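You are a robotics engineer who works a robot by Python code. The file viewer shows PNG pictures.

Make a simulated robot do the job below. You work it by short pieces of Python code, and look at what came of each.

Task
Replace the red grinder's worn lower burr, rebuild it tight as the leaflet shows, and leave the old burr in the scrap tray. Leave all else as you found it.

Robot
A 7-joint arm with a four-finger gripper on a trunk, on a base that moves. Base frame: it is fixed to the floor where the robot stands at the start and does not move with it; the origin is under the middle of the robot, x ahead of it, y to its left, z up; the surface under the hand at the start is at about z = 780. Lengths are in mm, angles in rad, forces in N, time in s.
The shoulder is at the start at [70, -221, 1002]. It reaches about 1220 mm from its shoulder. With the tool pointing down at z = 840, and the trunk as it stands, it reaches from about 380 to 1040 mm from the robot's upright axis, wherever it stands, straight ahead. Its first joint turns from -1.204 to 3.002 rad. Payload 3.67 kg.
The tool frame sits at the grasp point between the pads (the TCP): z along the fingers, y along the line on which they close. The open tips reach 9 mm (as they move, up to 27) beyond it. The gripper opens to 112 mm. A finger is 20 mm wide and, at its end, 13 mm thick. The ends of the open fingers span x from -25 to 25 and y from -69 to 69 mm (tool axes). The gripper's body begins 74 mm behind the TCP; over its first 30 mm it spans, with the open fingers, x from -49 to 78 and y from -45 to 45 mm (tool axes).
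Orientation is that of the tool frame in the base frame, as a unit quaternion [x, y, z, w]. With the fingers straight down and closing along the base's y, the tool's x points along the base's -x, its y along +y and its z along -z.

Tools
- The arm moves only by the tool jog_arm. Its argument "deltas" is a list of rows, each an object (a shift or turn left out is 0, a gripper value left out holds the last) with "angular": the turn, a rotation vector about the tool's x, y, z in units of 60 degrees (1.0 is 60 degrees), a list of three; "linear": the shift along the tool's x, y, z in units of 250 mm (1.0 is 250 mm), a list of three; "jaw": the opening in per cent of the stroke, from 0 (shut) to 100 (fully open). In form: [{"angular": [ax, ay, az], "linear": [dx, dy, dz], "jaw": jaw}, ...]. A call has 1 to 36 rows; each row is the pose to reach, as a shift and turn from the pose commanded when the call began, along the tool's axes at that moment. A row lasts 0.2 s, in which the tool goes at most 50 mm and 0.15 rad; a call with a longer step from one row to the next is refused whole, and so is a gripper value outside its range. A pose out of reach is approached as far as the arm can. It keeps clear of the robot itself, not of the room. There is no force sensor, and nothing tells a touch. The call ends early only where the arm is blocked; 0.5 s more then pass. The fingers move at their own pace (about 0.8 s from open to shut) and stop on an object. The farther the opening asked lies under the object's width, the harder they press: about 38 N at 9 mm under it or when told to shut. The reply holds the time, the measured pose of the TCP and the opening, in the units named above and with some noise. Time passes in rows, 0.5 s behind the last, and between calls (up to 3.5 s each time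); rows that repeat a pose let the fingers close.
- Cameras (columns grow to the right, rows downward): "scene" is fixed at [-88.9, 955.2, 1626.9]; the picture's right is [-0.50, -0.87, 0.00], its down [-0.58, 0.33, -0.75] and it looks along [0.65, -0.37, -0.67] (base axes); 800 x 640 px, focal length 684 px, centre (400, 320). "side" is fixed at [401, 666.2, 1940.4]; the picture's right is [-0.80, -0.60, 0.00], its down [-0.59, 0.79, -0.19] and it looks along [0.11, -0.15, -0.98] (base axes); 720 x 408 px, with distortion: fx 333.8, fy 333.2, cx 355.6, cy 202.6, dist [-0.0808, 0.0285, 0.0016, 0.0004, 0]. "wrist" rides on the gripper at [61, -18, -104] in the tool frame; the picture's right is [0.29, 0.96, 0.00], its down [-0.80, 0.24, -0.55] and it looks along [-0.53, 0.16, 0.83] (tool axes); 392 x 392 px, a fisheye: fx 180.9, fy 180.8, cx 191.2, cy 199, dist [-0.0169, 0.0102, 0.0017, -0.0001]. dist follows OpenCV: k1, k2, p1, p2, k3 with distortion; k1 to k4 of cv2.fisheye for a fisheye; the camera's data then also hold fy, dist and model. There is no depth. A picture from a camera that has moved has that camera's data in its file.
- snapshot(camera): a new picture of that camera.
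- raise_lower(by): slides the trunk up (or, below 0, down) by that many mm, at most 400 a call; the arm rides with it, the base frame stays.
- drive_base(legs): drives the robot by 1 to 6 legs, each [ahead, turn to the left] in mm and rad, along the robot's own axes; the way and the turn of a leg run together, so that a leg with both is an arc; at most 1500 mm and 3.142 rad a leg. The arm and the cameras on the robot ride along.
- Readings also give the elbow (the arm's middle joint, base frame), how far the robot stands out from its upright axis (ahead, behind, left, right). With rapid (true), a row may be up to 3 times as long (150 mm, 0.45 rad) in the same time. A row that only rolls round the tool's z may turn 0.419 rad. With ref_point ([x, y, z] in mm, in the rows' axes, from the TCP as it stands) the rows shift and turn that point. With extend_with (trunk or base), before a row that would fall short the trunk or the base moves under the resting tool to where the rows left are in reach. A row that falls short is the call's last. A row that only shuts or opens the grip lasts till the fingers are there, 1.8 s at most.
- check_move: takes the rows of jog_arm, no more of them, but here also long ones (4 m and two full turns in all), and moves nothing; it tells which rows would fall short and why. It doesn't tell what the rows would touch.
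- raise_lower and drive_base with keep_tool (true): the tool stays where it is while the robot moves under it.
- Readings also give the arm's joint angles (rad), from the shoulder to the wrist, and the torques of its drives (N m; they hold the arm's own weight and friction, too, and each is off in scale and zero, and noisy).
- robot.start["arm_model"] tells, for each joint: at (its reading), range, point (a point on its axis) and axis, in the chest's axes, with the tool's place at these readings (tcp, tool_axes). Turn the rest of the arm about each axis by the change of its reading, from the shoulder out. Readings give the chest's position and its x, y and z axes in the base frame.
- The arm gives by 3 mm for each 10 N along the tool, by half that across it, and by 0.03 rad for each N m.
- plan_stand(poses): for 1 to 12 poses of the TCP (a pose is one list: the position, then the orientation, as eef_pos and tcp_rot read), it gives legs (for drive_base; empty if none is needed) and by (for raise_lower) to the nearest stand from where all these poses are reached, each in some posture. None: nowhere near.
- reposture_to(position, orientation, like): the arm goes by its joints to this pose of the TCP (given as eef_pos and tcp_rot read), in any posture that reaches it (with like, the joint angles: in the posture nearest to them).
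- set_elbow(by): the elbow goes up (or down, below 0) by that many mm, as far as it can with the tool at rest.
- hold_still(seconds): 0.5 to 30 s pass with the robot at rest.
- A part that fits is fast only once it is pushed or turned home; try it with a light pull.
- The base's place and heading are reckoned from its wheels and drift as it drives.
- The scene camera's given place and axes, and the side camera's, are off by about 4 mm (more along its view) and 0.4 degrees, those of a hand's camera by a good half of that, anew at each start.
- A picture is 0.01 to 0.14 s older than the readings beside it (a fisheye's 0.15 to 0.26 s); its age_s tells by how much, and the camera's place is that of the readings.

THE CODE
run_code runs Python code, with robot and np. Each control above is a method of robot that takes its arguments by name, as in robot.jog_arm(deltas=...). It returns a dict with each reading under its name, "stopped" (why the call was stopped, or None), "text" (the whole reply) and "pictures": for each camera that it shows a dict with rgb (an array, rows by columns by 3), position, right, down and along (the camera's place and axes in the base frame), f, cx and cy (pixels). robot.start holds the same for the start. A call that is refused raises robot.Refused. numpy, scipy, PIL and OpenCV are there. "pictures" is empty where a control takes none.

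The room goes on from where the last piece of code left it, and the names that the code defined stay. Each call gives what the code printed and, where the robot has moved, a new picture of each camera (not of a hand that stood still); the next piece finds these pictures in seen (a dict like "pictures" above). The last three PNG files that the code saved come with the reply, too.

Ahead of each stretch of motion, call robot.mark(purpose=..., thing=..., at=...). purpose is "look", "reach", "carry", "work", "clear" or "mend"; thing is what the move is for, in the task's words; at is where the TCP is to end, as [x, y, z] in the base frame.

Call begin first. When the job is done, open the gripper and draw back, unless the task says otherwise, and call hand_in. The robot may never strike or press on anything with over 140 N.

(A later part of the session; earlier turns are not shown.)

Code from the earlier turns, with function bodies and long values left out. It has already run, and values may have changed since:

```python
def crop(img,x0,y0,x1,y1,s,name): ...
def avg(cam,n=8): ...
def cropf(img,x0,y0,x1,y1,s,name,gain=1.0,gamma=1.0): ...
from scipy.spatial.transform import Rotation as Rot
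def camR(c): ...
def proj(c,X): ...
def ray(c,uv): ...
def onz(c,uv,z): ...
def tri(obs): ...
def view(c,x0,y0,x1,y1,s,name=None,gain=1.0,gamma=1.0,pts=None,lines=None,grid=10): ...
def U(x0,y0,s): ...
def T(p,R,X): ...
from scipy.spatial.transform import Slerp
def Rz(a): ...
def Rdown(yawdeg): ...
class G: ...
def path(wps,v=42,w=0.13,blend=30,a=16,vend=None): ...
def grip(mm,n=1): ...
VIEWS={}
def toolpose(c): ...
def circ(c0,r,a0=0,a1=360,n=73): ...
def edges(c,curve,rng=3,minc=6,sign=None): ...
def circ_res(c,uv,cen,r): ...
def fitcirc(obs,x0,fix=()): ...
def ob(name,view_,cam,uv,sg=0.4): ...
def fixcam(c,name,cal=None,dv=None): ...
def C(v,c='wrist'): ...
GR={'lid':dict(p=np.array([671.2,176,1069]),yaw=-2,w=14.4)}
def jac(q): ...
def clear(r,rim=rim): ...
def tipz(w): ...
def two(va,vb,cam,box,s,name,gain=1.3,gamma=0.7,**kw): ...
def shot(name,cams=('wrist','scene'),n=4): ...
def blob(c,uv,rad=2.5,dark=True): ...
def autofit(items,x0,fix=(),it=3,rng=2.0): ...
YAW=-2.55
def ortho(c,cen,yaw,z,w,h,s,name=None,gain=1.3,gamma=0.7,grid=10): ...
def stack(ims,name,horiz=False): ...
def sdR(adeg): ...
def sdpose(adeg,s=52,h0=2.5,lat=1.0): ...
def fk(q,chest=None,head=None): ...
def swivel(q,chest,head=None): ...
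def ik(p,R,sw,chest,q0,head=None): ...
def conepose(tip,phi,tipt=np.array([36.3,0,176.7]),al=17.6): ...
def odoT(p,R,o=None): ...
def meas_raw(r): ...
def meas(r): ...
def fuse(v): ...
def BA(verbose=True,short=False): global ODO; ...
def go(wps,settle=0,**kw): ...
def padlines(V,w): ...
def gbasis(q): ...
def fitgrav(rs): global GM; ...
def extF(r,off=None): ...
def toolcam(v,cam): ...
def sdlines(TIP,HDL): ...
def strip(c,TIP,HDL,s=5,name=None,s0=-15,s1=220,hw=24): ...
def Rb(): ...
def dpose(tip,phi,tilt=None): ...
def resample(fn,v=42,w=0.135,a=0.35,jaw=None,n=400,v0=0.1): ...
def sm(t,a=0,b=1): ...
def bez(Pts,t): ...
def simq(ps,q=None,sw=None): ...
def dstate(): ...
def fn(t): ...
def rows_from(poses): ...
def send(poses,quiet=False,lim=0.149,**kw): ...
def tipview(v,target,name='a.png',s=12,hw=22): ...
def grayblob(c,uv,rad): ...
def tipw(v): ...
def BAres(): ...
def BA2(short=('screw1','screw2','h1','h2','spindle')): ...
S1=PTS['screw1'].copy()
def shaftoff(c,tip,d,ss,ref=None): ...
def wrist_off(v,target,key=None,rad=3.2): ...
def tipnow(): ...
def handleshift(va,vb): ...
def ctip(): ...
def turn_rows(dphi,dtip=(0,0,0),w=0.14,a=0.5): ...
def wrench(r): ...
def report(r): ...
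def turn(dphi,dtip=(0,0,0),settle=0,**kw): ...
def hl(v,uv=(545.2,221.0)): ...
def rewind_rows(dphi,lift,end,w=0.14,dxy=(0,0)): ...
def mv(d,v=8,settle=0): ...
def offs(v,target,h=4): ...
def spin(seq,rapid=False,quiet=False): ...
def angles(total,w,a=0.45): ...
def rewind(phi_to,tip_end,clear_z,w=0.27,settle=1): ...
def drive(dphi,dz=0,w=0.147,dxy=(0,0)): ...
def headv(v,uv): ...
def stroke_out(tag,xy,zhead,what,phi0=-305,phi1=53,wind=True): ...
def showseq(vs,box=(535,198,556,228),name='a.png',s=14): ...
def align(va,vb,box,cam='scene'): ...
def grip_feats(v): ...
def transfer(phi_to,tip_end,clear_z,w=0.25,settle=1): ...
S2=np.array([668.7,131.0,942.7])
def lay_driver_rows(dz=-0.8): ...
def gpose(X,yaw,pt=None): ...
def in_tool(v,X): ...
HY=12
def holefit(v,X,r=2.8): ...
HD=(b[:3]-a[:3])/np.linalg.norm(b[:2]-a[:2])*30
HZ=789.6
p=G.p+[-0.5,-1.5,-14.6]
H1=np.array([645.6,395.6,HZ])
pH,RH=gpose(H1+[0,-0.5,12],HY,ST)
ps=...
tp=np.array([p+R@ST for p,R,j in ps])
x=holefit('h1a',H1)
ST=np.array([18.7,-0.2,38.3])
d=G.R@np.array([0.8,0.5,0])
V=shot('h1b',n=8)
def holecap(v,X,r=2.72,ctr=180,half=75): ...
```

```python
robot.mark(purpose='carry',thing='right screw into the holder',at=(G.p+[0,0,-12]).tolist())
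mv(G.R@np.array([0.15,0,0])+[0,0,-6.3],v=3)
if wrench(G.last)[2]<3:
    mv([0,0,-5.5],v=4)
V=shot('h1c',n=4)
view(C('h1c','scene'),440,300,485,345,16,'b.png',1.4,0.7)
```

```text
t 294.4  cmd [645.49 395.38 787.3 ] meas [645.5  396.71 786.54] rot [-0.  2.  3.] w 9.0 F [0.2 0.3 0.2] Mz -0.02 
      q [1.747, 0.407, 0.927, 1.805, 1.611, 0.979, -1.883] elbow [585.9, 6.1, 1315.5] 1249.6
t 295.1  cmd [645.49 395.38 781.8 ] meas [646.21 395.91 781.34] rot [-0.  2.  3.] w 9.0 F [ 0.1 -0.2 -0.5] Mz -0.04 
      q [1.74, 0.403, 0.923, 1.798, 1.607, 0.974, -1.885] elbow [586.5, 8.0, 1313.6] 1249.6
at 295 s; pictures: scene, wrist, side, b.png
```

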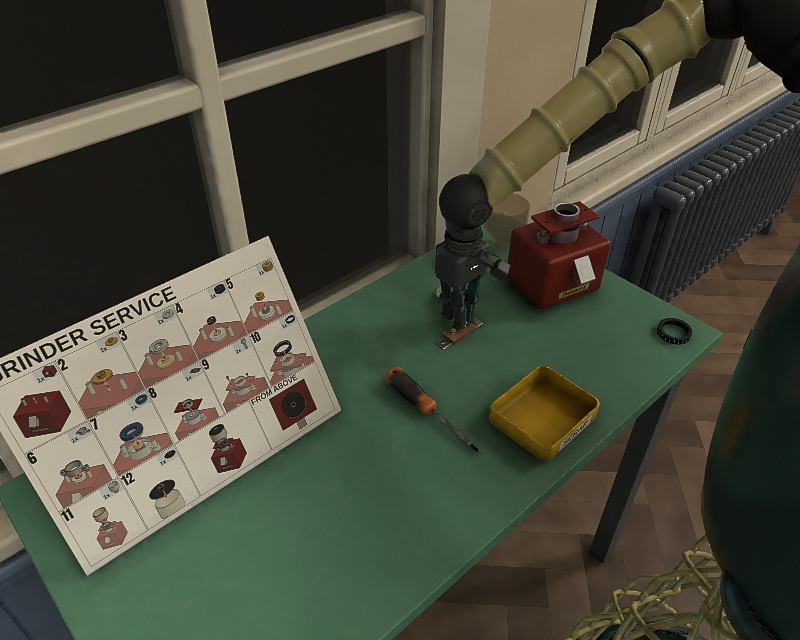

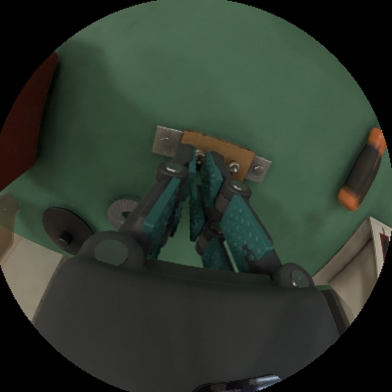

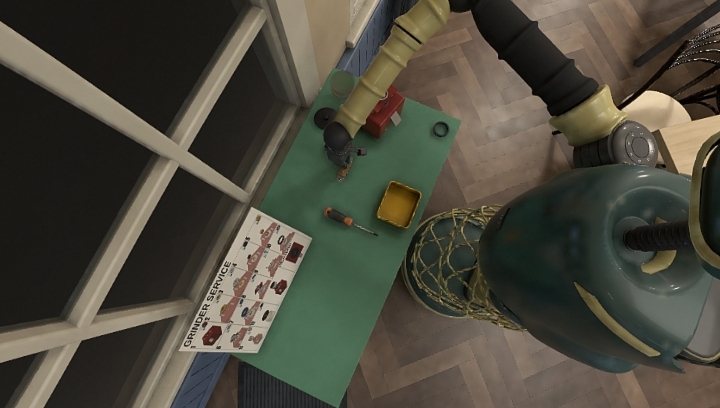

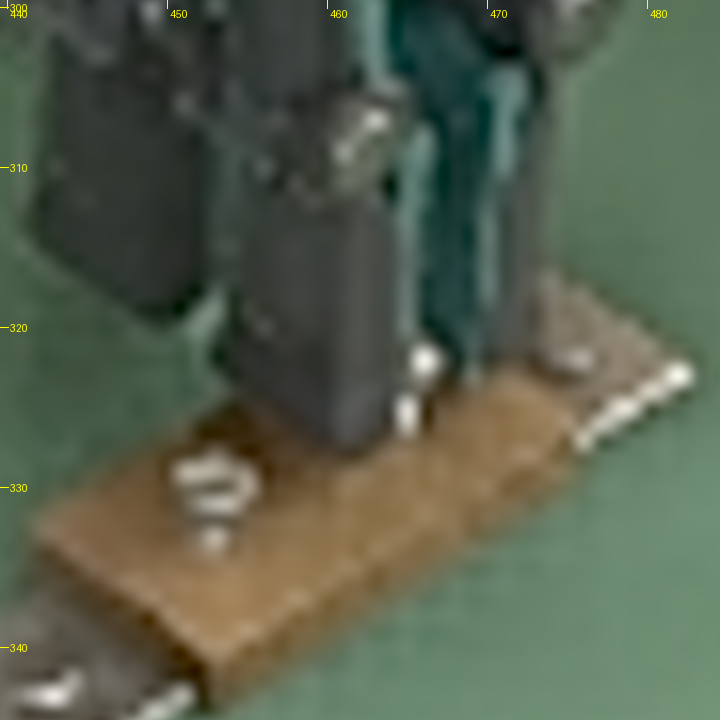

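```python
GR['s2']['park']=G.p.copy(); GR['s2']['parkR']=G.R.copy()
robot.mark(purpose='clear',thing='right screw',at=(G.p+[0,0,30]).tolist())
grip(16)
V=shot('h1d',n=4)
G.cp=np.array([0,0,26.]); AX=np.array([670.6,174.9])
RH=Rdown(YAW); pH=np.array([*AX,995])
Rm=Slerp([0,1],Rot.from_matrix([G.R,RH]))
robot.mark(purpose='reach',thing='top plate',at=pH.tolist())
go([(G.p+[0,0,25],G.R,16,14),(G.p+[0,-30,190],Rm(0.5).as_matrix(),40),(pH+[0,0,18],RH,58),(pH,RH,58,8)],blend=30,settle=1)
V=shot('pl0',n=8); c=C('pl0')
xn=autofit([(c,0,360)],[670.9,174.7,953,23.2],fix=(3,),rng=1.5); print('neck',xn,in_tool('pl0',xn[0][:3]))
view(C('pl0'),120,95,270,220,8,'a.png',1.3,0.7,lines=[circ(xn[0][:3],23.2)])
```

```text
t 295.9  cmd [645.49 395.38 781.8 ] meas [644.91 396.18 782.54] rot [-0.  2.  5.] w 16.1 F [ 0.7  0.6 -1. ] Mz -0.04 
      q [1.742, 0.403, 0.923, 1.799, 1.607, 0.974, -1.883] elbow [589.6, 7.0, 1311.6] 1249.6
t 299.5  cmd [670.6 174.9 969. ] meas [670.7  173.47 969.7 ] rot [ 4. -2. -2.] w 57.5 F [ 0.9 -0.2 -2.2] Mz -0.06 
      q [2.059, 0.881, 0.885, 2.03, 1.724, 1.175, -1.944] elbow [452.7, -217.7, 1398.3] 1249.6
neck (array([671.11, 172.74, 950.47,  23.2 ]), 0.25, [59]) [-0.67 -0.85 44.52]
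at 300 s; pictures: scene, wrist, side, a.png
```

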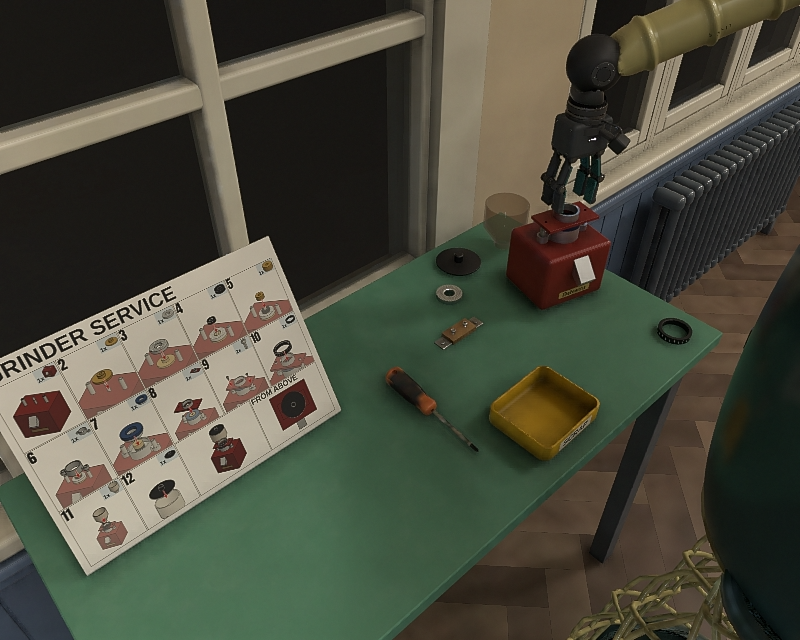

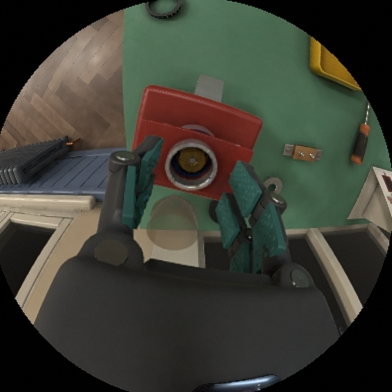

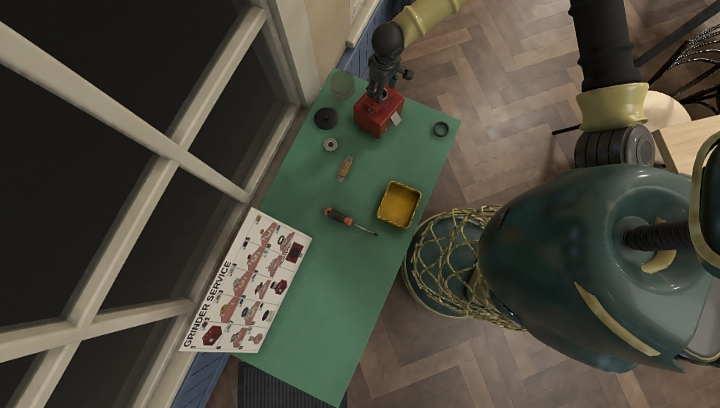

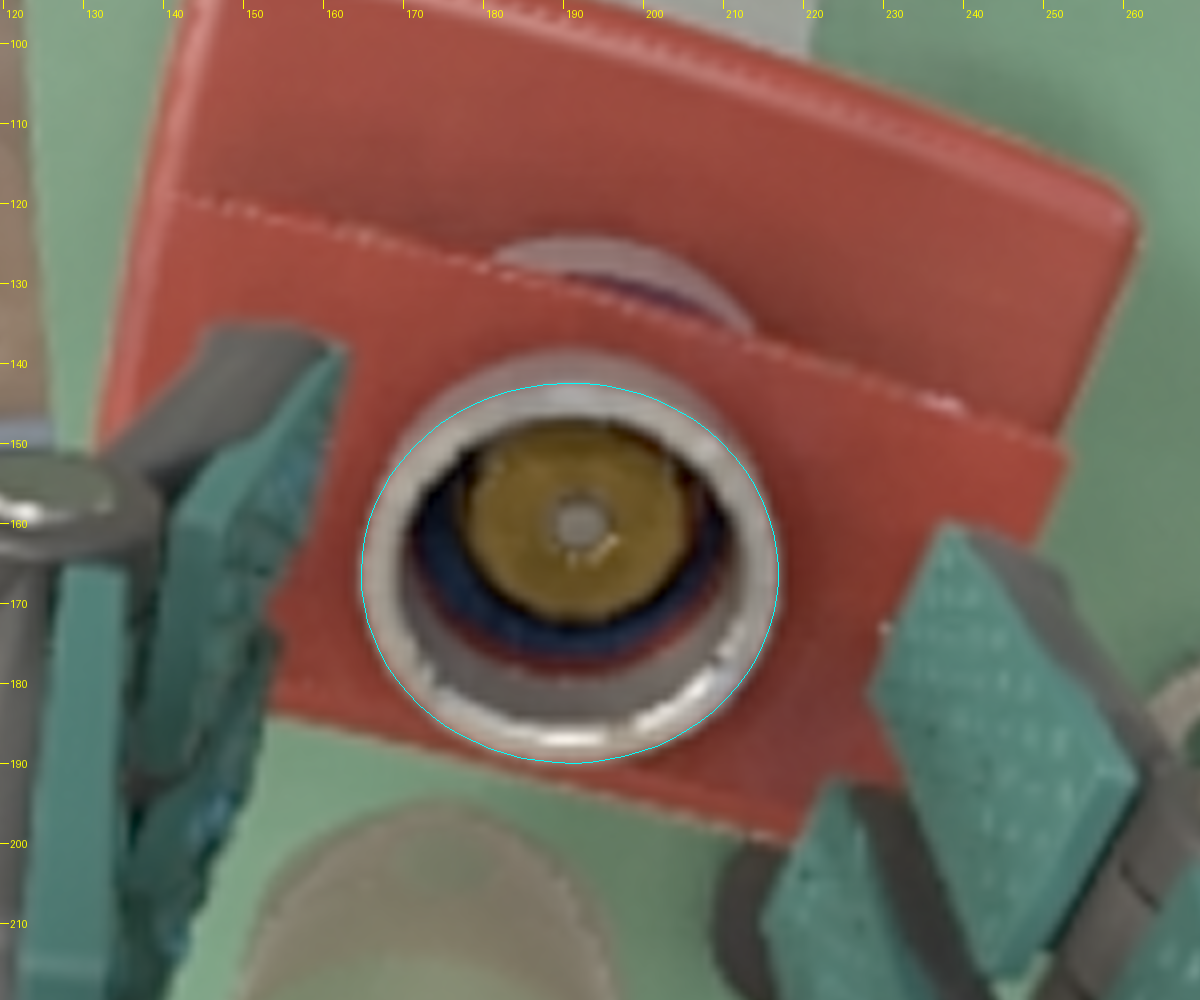

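```python
p=G.p+[-0.2,-0.9,-26.8]
robot.mark(purpose='reach',thing='top plate',at=p.tolist())
go([(p,None,55)],v=14)
grip(38)
GR['plate']=dict(p=G.p.copy(),yaw=YAW,w=G.last['gripper_width'])
V=shot('pl1')
robot.mark(purpose='carry',thing='top plate',at=(G.p+[0,0,30]).tolist())
mv([0,0,5],v=3)
if wrench(G.last)[2]>-7: mv([0,0,25],v=14,settle=1)
V=shot('pl2',n=6)
view(C('pl2','scene'),515,160,615,260,10,'b.png',1.4,0.7)
```

```text
t 300.4  cmd [670.4 174.  942.2] meas [671.35 174.88 941.7 ] rot [ 4. -0. -2.] w 55.1 F [ 0.   0.  -2.1] Mz -0.02 
      q [2.026, 0.873, 0.867, 2.023, 1.695, 1.14, -1.936] elbow [459.0, -216.0, 1383.2] 1249.6
t 301.0  cmd [670.4 174.  942.2] meas [669.75 175.43 942.1 ] rot [ 6. -0. -2.] w 43.6 F [ 0.4  0.3 -0.7] Mz -0.1 
      q [2.026, 0.873, 0.867, 2.023, 1.693, 1.138, -1.934] elbow [460.9, -216.4, 1386.8] 1249.6
t 302.0  cmd [670.4 174.  947.2] meas [671.35 174.53 945.7 ] rot [ 6. -0. -2.] w 43.6 F [-0.2  0.3 -2.3] Mz -0.0 
      q [2.032, 0.874, 0.869, 2.023, 1.7, 1.145, -1.937] elbow [458.6, -214.9, 1387.9] 1249.6
t 303.0  cmd [670.4 174.  972.2] meas [671.25 172.93 970.4 ] rot [ 6. -0. -2.] w 43.6 F [ 0.1 -0.1 -1.6] Mz -0.04 
      q [2.066, 0.881, 0.881, 2.028, 1.733, 1.176, -1.95] elbow [451.7, -216.1, 1396.2] 1249.6
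at 303 s; pictures: scene, wrist, side, b.png
```

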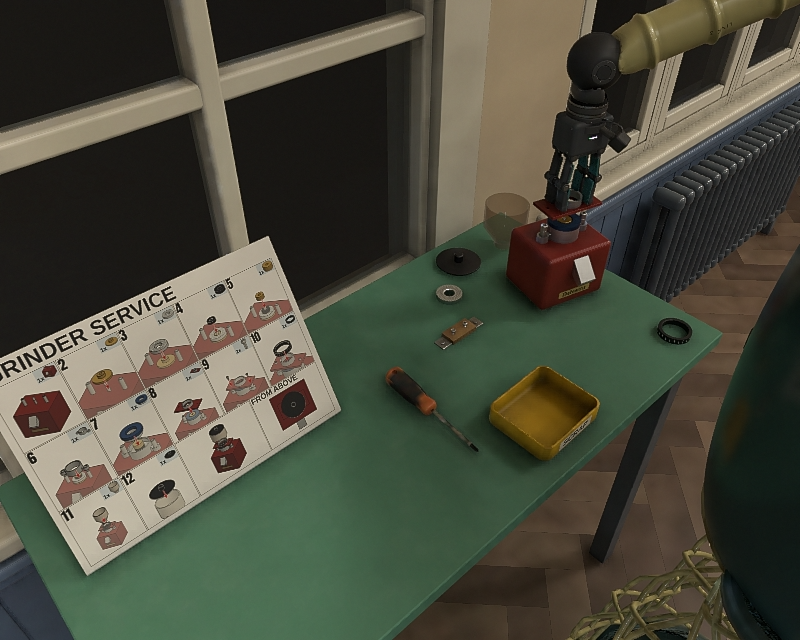

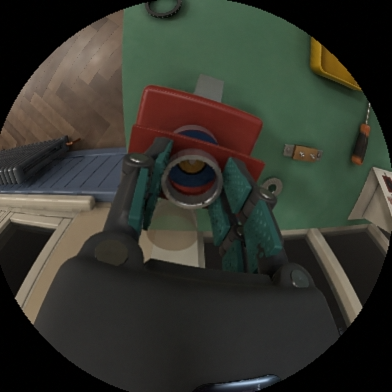

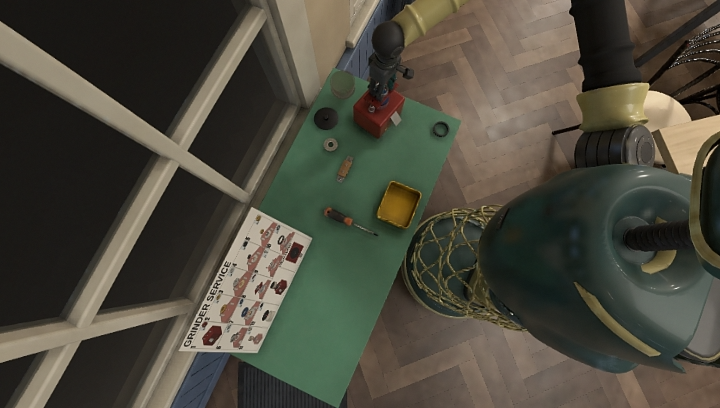

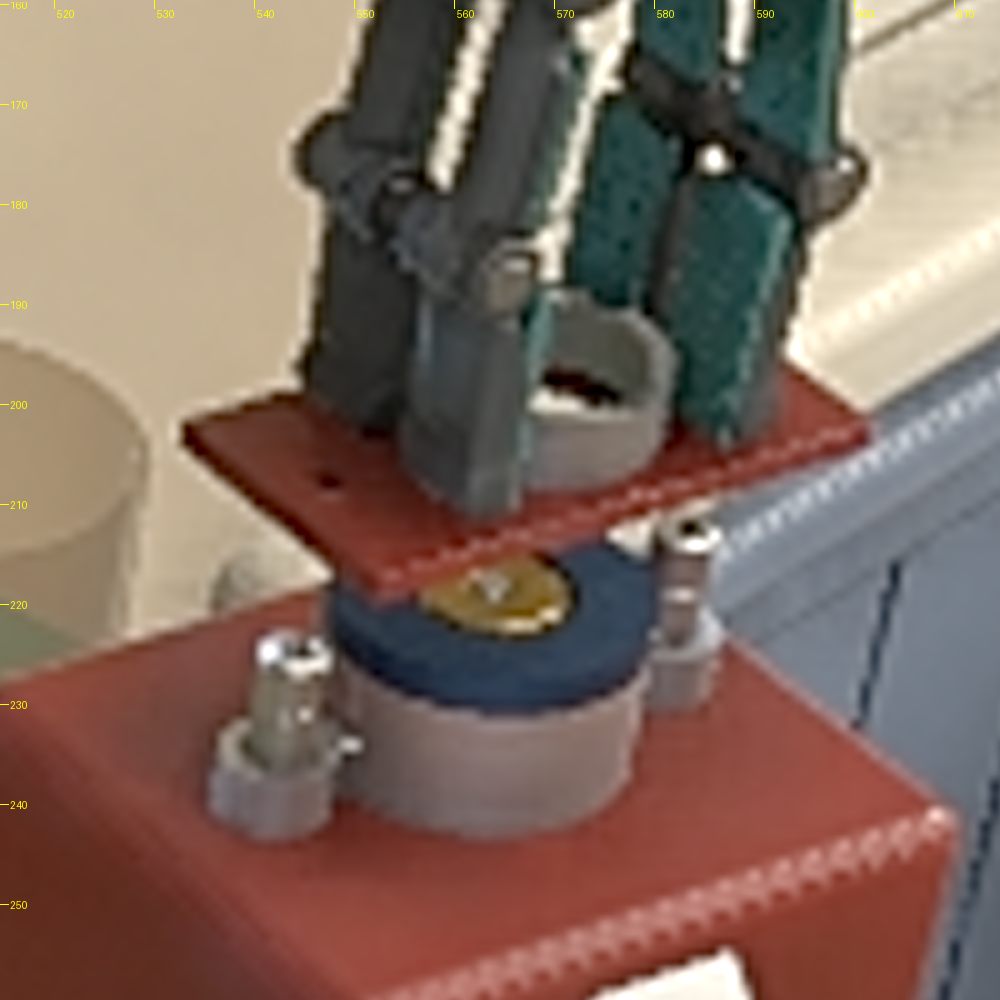

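```python
cs=C('pl2','scene'); u_=U(515,160,10)
def on_axis(c,uv,xy):
    zs=np.arange(760,1100,0.05); e=np.linalg.norm(proj(c,np.c_[np.tile(xy,(len(zs),1)),zs])-uv,axis=1); return zs[e.argmin()],e.min()
print('post1',on_axis(cs,u_(294,653),S1[:2]),'post2',on_axis(cs,u_(690,531),S2[:2]),'plate hole',on_axis(cs,u_(328,480),S1[:2])[0]-29.5)
robot.mark(purpose='carry',thing='top plate',at=[466,196,813])
go([([466,196,998],None,None),([466,196,823],None,None),([466,196,813],None,None,5)],blend=60)
```

```text
post1 (np.float64(932.8499999998428), np.float64(0.10815556165185713)) post2 (np.float64(932.649999999843), np.float64(0.33352116458082653)) plate hole 939.6999999998097
t 306.1  cmd [466. 196. 787.] meas [465.71 196.64 787.9 ] rot [ 6. -0. -2.] w 43.6 F [-0.7 -0.9  2.4] Mz -0.09 
      q [1.799, 0.843, 0.728, 2.367, 1.159, 1.0, -1.375] elbow [490.5, -199.9, 1306.3] 1250.1
at 306 s; pictures: scene, wrist, side
```

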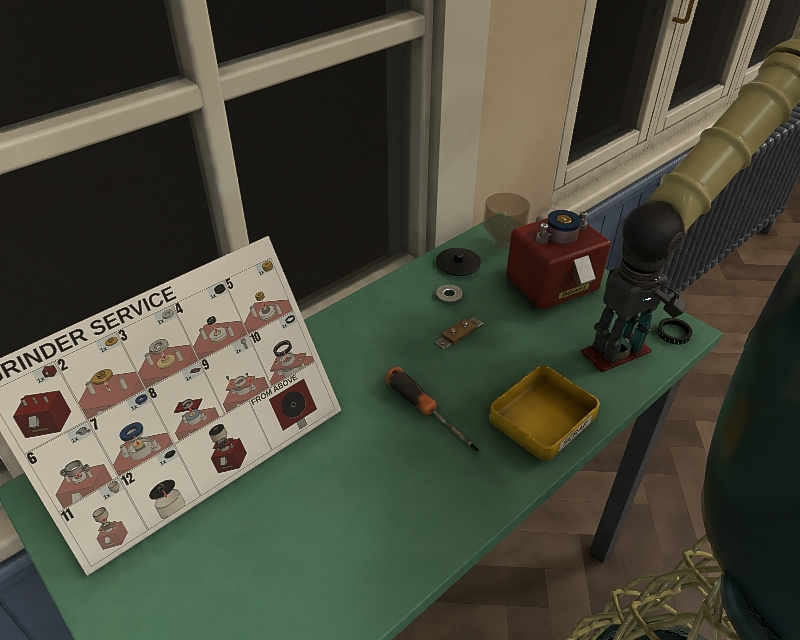

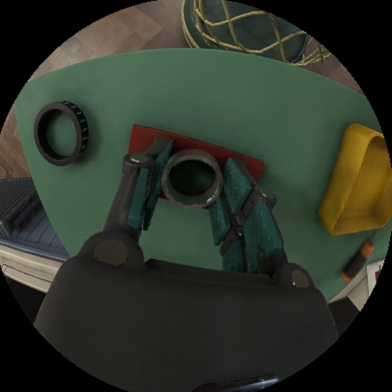

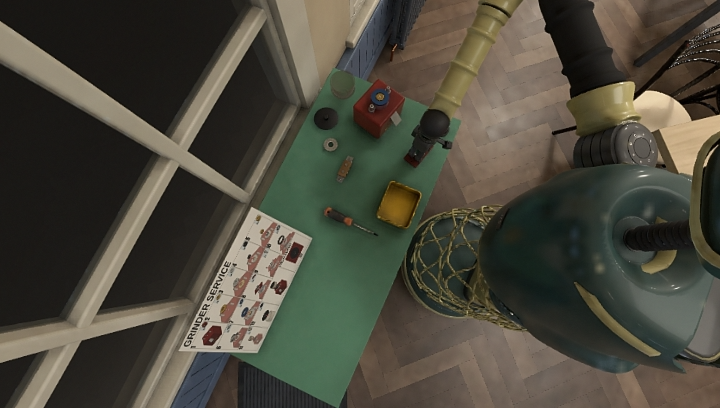

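```python
GR['plate']['park']=np.array([465.9,196.3,814.0])
robot.mark(purpose='clear',thing='top plate',at=(G.p+[0,0,40]).tolist())
grip(58)
V=shot('pl3',n=4)
Y9=YAW-90; RH=Rdown(Y9); pH=np.array([*AX,985]); G.cp=np.array([0,0,24.])
robot.mark(purpose='reach',thing='upper burr',at=pH.tolist())
go([(G.p+[0,0,40],G.R,58),([490,196,1003],Rdown(-35),70),(pH+[0,0,18],RH,78),(pH,RH,78,8)],blend=40,settle=1)
```

```text
t 306.6  cmd [466. 196. 787.] meas [467.21 196.34 785.2 ] rot [ 6. -0. -2.] w 57.1 F [-0.3 -0.  -1.8] Mz -0.04 
      q [1.785, 0.848, 0.737, 2.363, 1.154, 1.005, -1.379] elbow [489.8, -204.1, 1300.5] 1250.3
t 310.6  cmd [670.6 174.9 961. ] meas [671.28 175.84 960.1 ] rot [3. 3. 1.] w 77.1 F [-0.4 -0.1 -1.2] Mz 0.11 
      q [2.047, 0.873, 0.874, 2.021, 1.723, 1.161, -0.377] elbow [457.6, -215.0, 1395.4] 1250.6
at 311 s; pictures: scene, wrist, side
```

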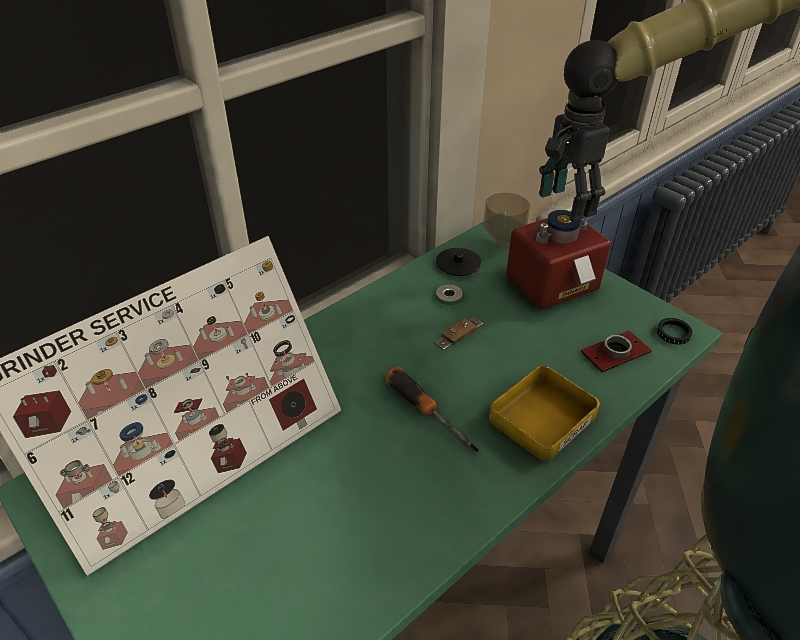

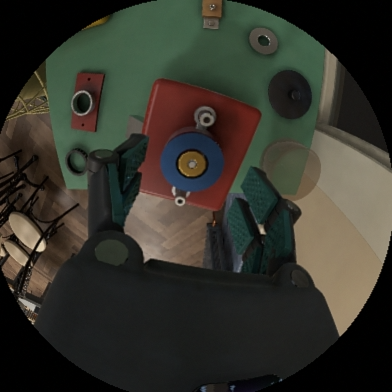

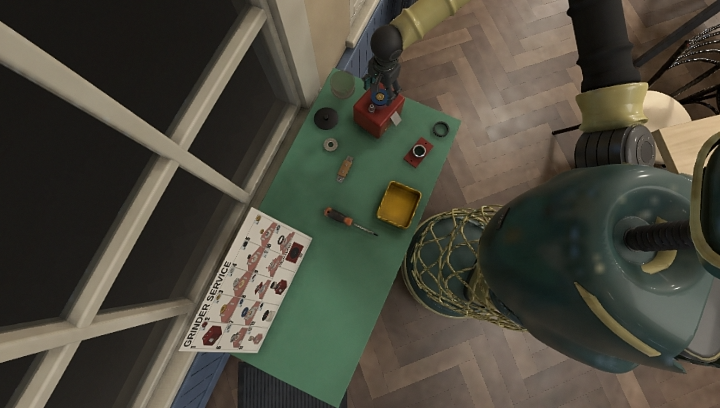

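```python
V=shot('ub0',n=8); c=C('ub0'); cs=C('pl3','scene')
view(c,135,105,265,245,8,'a.png',1.4,0.65,lines=[circ([*AX,933],30),circ([*S1[:2],933],6),circ([*S2[:2],933],6)])
view(cs,525,200,600,255,14,'b.png',1.5,0.7,lines=[circ([*AX,933],30),circ([*AX,927],30),circ([*AX,906],30)])
```

```text
at 311 s; pictures: a.png, b.png
```

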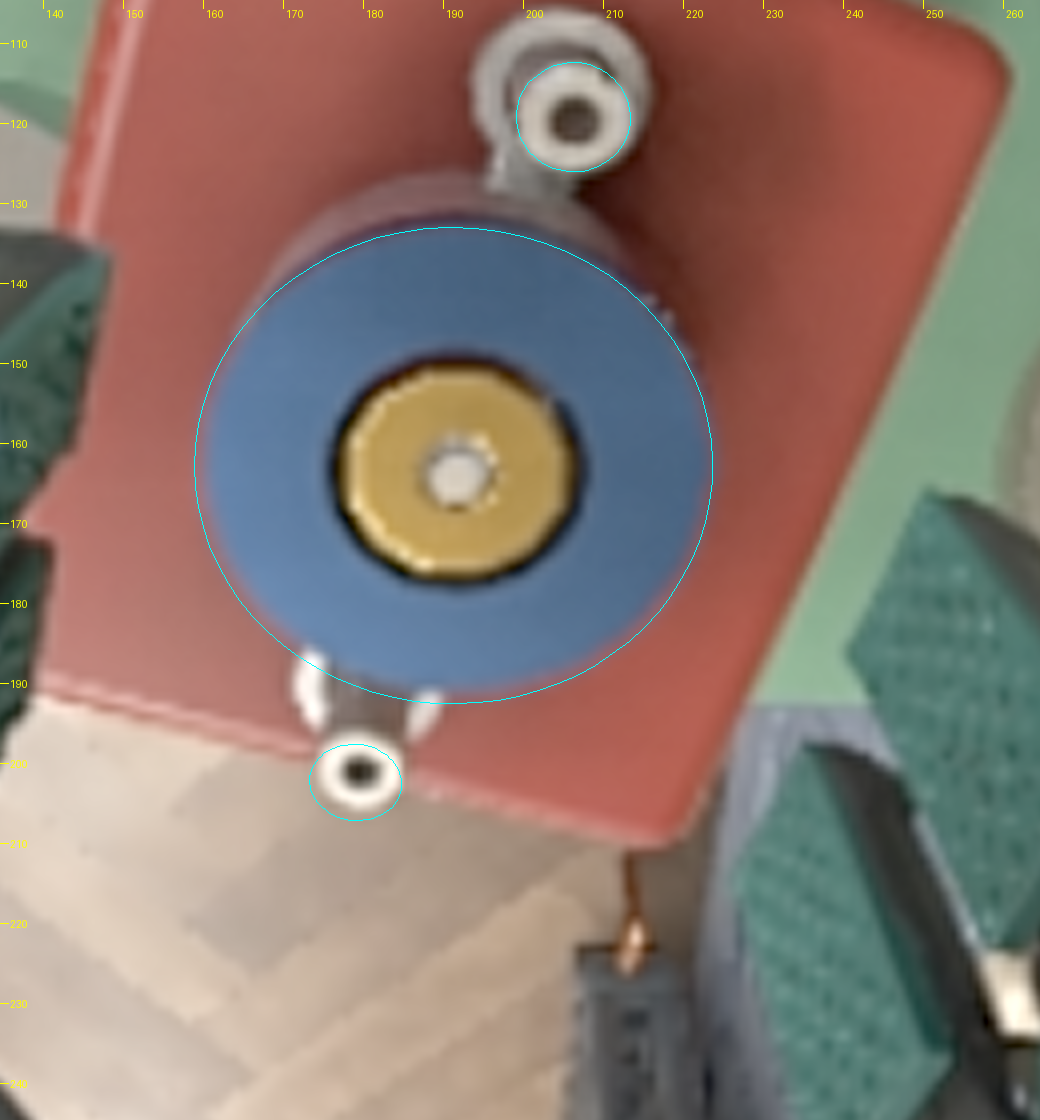

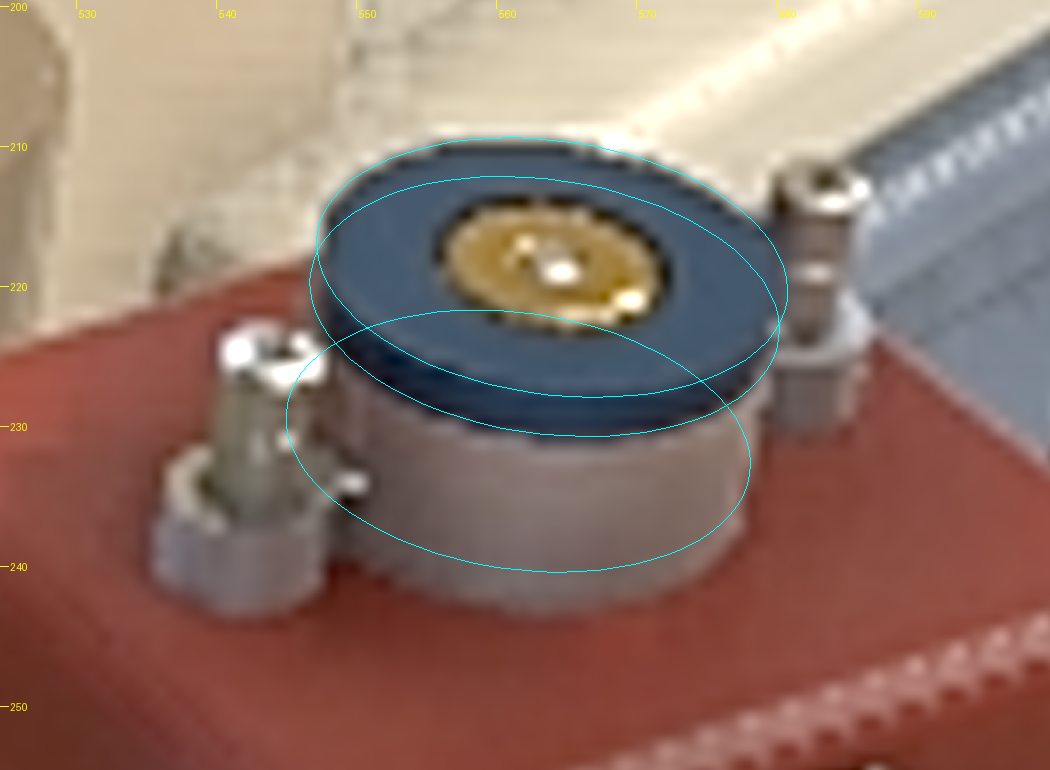

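```python
xb=autofit([(c,-60,60),(c,120,240),(c,-180,-100),(c,-80,0),(cs,-90,30)],[*AX,932,29],rng=1.8); print('burr',xb,in_tool('ub0',xb[0][:3]))
for S in(S1,S2):
    b_=blob(c,proj(c,[*S[:2],933])[0],3.2); x=autofit([(c,0,360)],[*onz(c,b_,933)[0],2.5],fix=(2,),rng=1.2); print('post',x,in_tool('ub0',x[0][:3]))
xn=autofit([(c,0,360),(cs,0,360)],[*AX,932,13],rng=1.0); print('nut',xn)
print('flange bottom',on_axis(cs,(566,231.3),AX+29*np.array([-0.69,0.72])),'chamber bottom',on_axis(cs,(564,243.1),AX+29*np.array([-0.69,0.72])))
```

```text
burr (array([670.49, 176.51, 933.98,  29.38]), 0.31, [20, 20, 12, 13, 20]) [ 0.94 -0.62 50.25]
post (array([672.48, 218.78, 933.  ,   2.76]), 0.06, [60]) [43.26 -0.46 51.32]
post (array([668.99, 132.87, 933.  ,   2.57]), 0.09, [60]) [-42.72  -0.22  51.15]
nut (array([670.48, 175.84, 933.46,  12.62]), 0.27, [60, 60])
flange bottom (np.float64(926.049999999849), np.float64(4.590425736698324)) chamber bottom (np.float64(900.4499999998723), np.float64(4.890307446307258))
at 311 s; pictures: none, as the robot has not moved
```

```python
p=G.p+[-0.4,0.5,0]; p[2]=952.6
robot.mark(purpose='reach',thing='upper burr',at=p.tolist())
go([(p,None,68)],v=14)
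grip(50)
GR['upper']=dict(p=G.p.copy(),yaw=Y9,w=G.last['gripper_width'])
V=shot('ub1')
robot.mark(purpose='carry',thing='upper burr',at=(G.p+[0,0,30]).tolist())
mv([0,0,6],v=3)
V=shot('ub2')
stack([view(C(v,'scene'),530,190,600,255,9,None,1.5,0.7) for v in('ub1','ub2')],'b.png',True)
```

```text
t 311.6  cmd [670.2 175.4 928.6] meas [669.88 175.54 928.  ] rot [-1. -1.  1.] w 67.4 F [-0.3 -0.5 -1.2] Mz 0.08 
      q [2.0, 0.864, 0.864, 2.018, 1.67, 1.126, -0.353] elbow [468.0, -207.6, 1379.1] 1250.1
t 312.2  cmd [670.2 175.4 928.6] meas [669.78 176.24 928.5 ] rot [-1. -1.  1.] w 57.8 F [-0.3  0.2 -0.6] Mz -0.01 
      q [2.0, 0.862, 0.864, 2.018, 1.672, 1.124, -0.353] elbow [468.0, -209.6, 1378.1] 1250.1
t 313.2  cmd [670.2 175.4 934.6] meas [670.94 175.97 933.4 ] rot [0. 0. 1.] w 57.8 F [ 0.   0.2 -2.2] Mz 0.07 
      q [2.009, 0.866, 0.867, 2.018, 1.681, 1.133, -0.358] elbow [462.3, -211.6, 1380.5] 1250.1
at 313 s; pictures: scene, wrist, side, b.png
```

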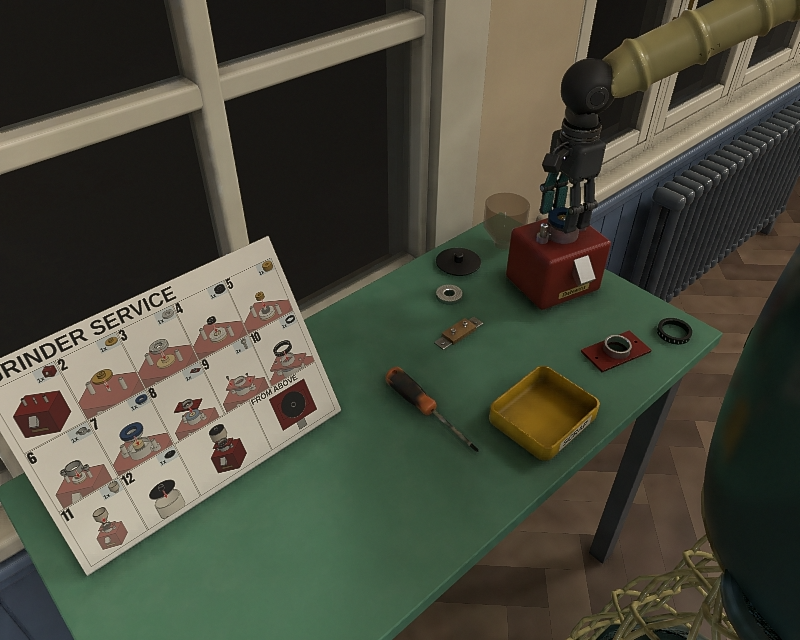

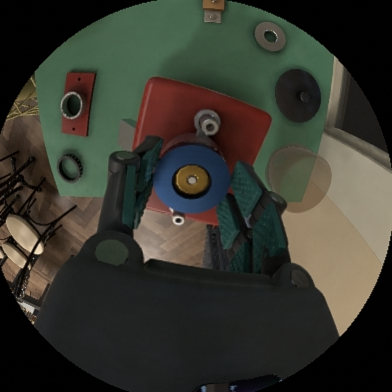

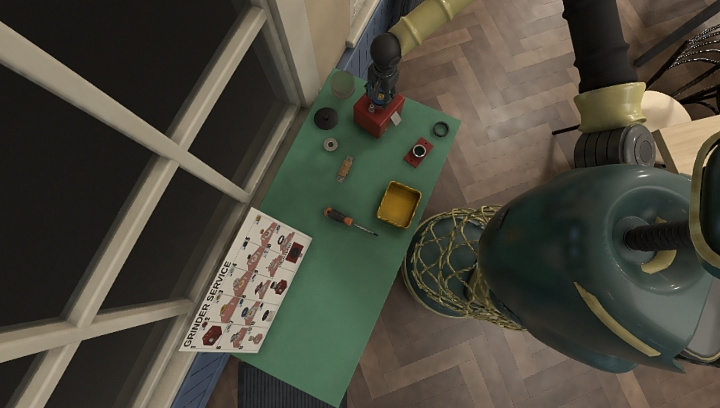

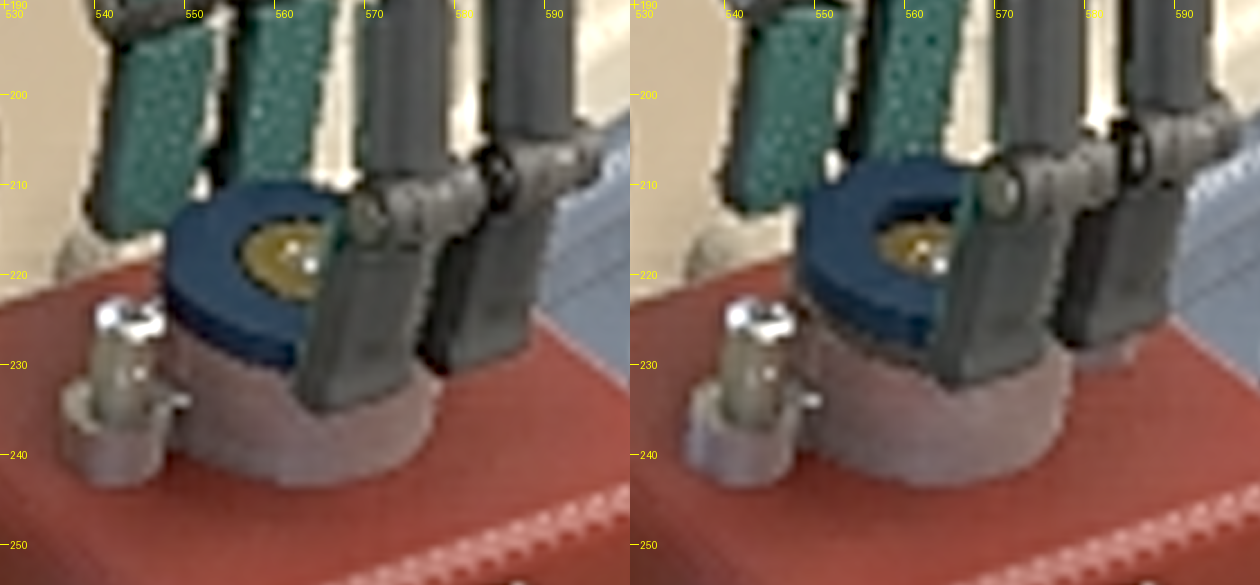

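```python
mv([0,0,34],v=16,settle=1)
V=shot('ub3',n=6)
view(C('ub3','scene'),525,175,605,255,12,'b.png',1.5,0.65,lines=[circ([*AX,933+39.5],29.3),circ([*AX,926+39.5],29.3),circ([*AX,918+39.5],25)])
```

```text
t 314.2  cmd [670.2 175.4 968.6] meas [670.38 174.94 967.8 ] rot [-1. -1.  1.] w 57.8 F [-0.1 -0.6 -1.5] Mz 0.02 
      q [2.056, 0.876, 0.881, 2.026, 1.724, 1.173, -0.374] elbow [455.3, -214.0, 1396.3] 1250.0
at 314 s; pictures: scene, wrist, side, b.png
```

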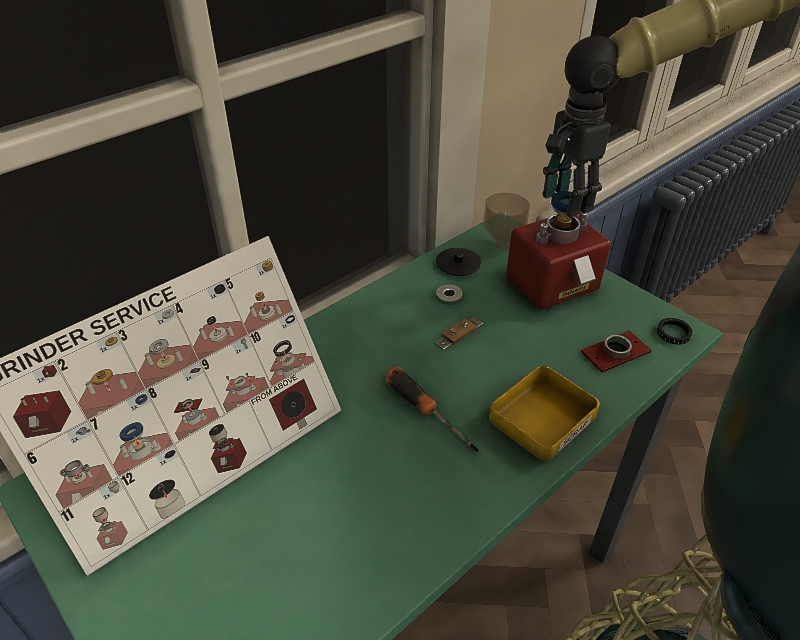

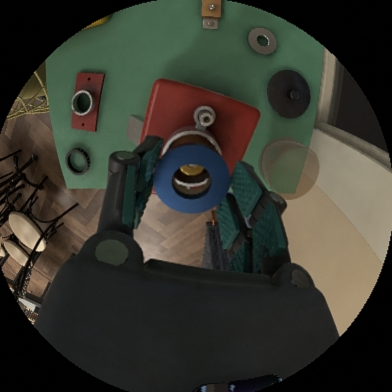

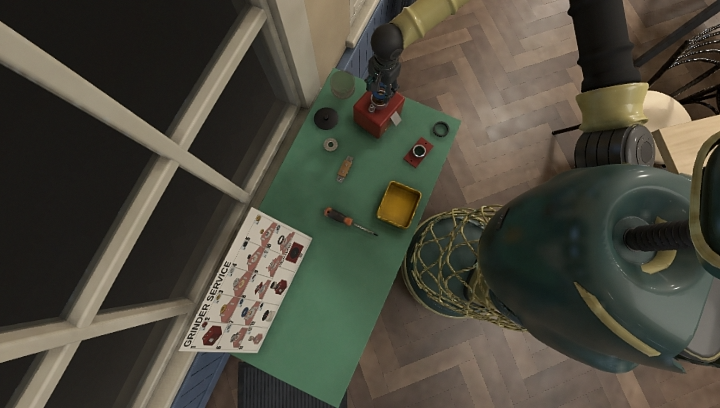

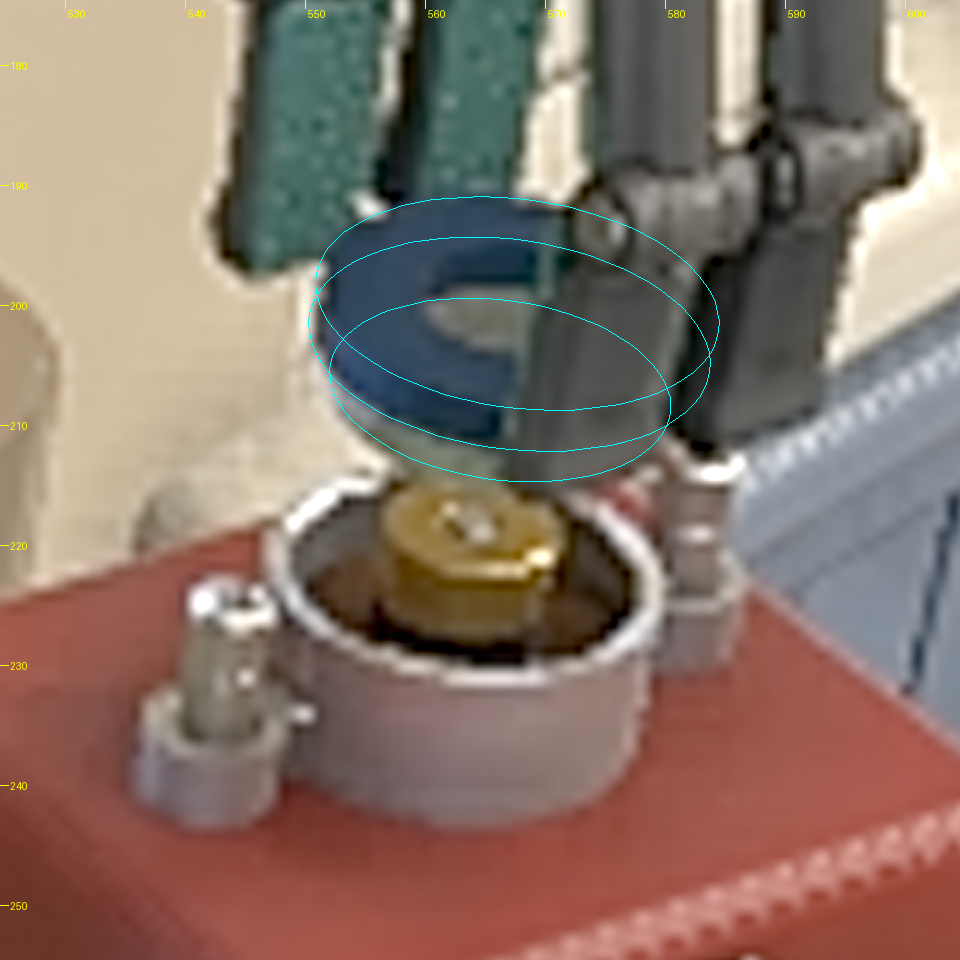

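```python
import inspect
v=shot('u1',('wrist','scene','side'))
view(C('u1','scene'),0,0,800,640,1.5,'a.png',grid=50,pts=np.array([[535,85,780],[552,320,780],[660,312,780],[722,305,780]]))
view(C('u1','wrist'),0,0,392,392,2.5,'b.png',grid=50)
view(C('u1','side'),200,0,560,300,3,'c.png',grid=50,pts=np.array([[535,85,780],[552,320,780],[660,312,780],[722,305,780]]))
```

```text
at 314 s; pictures: a.png, b.png, c.png
```

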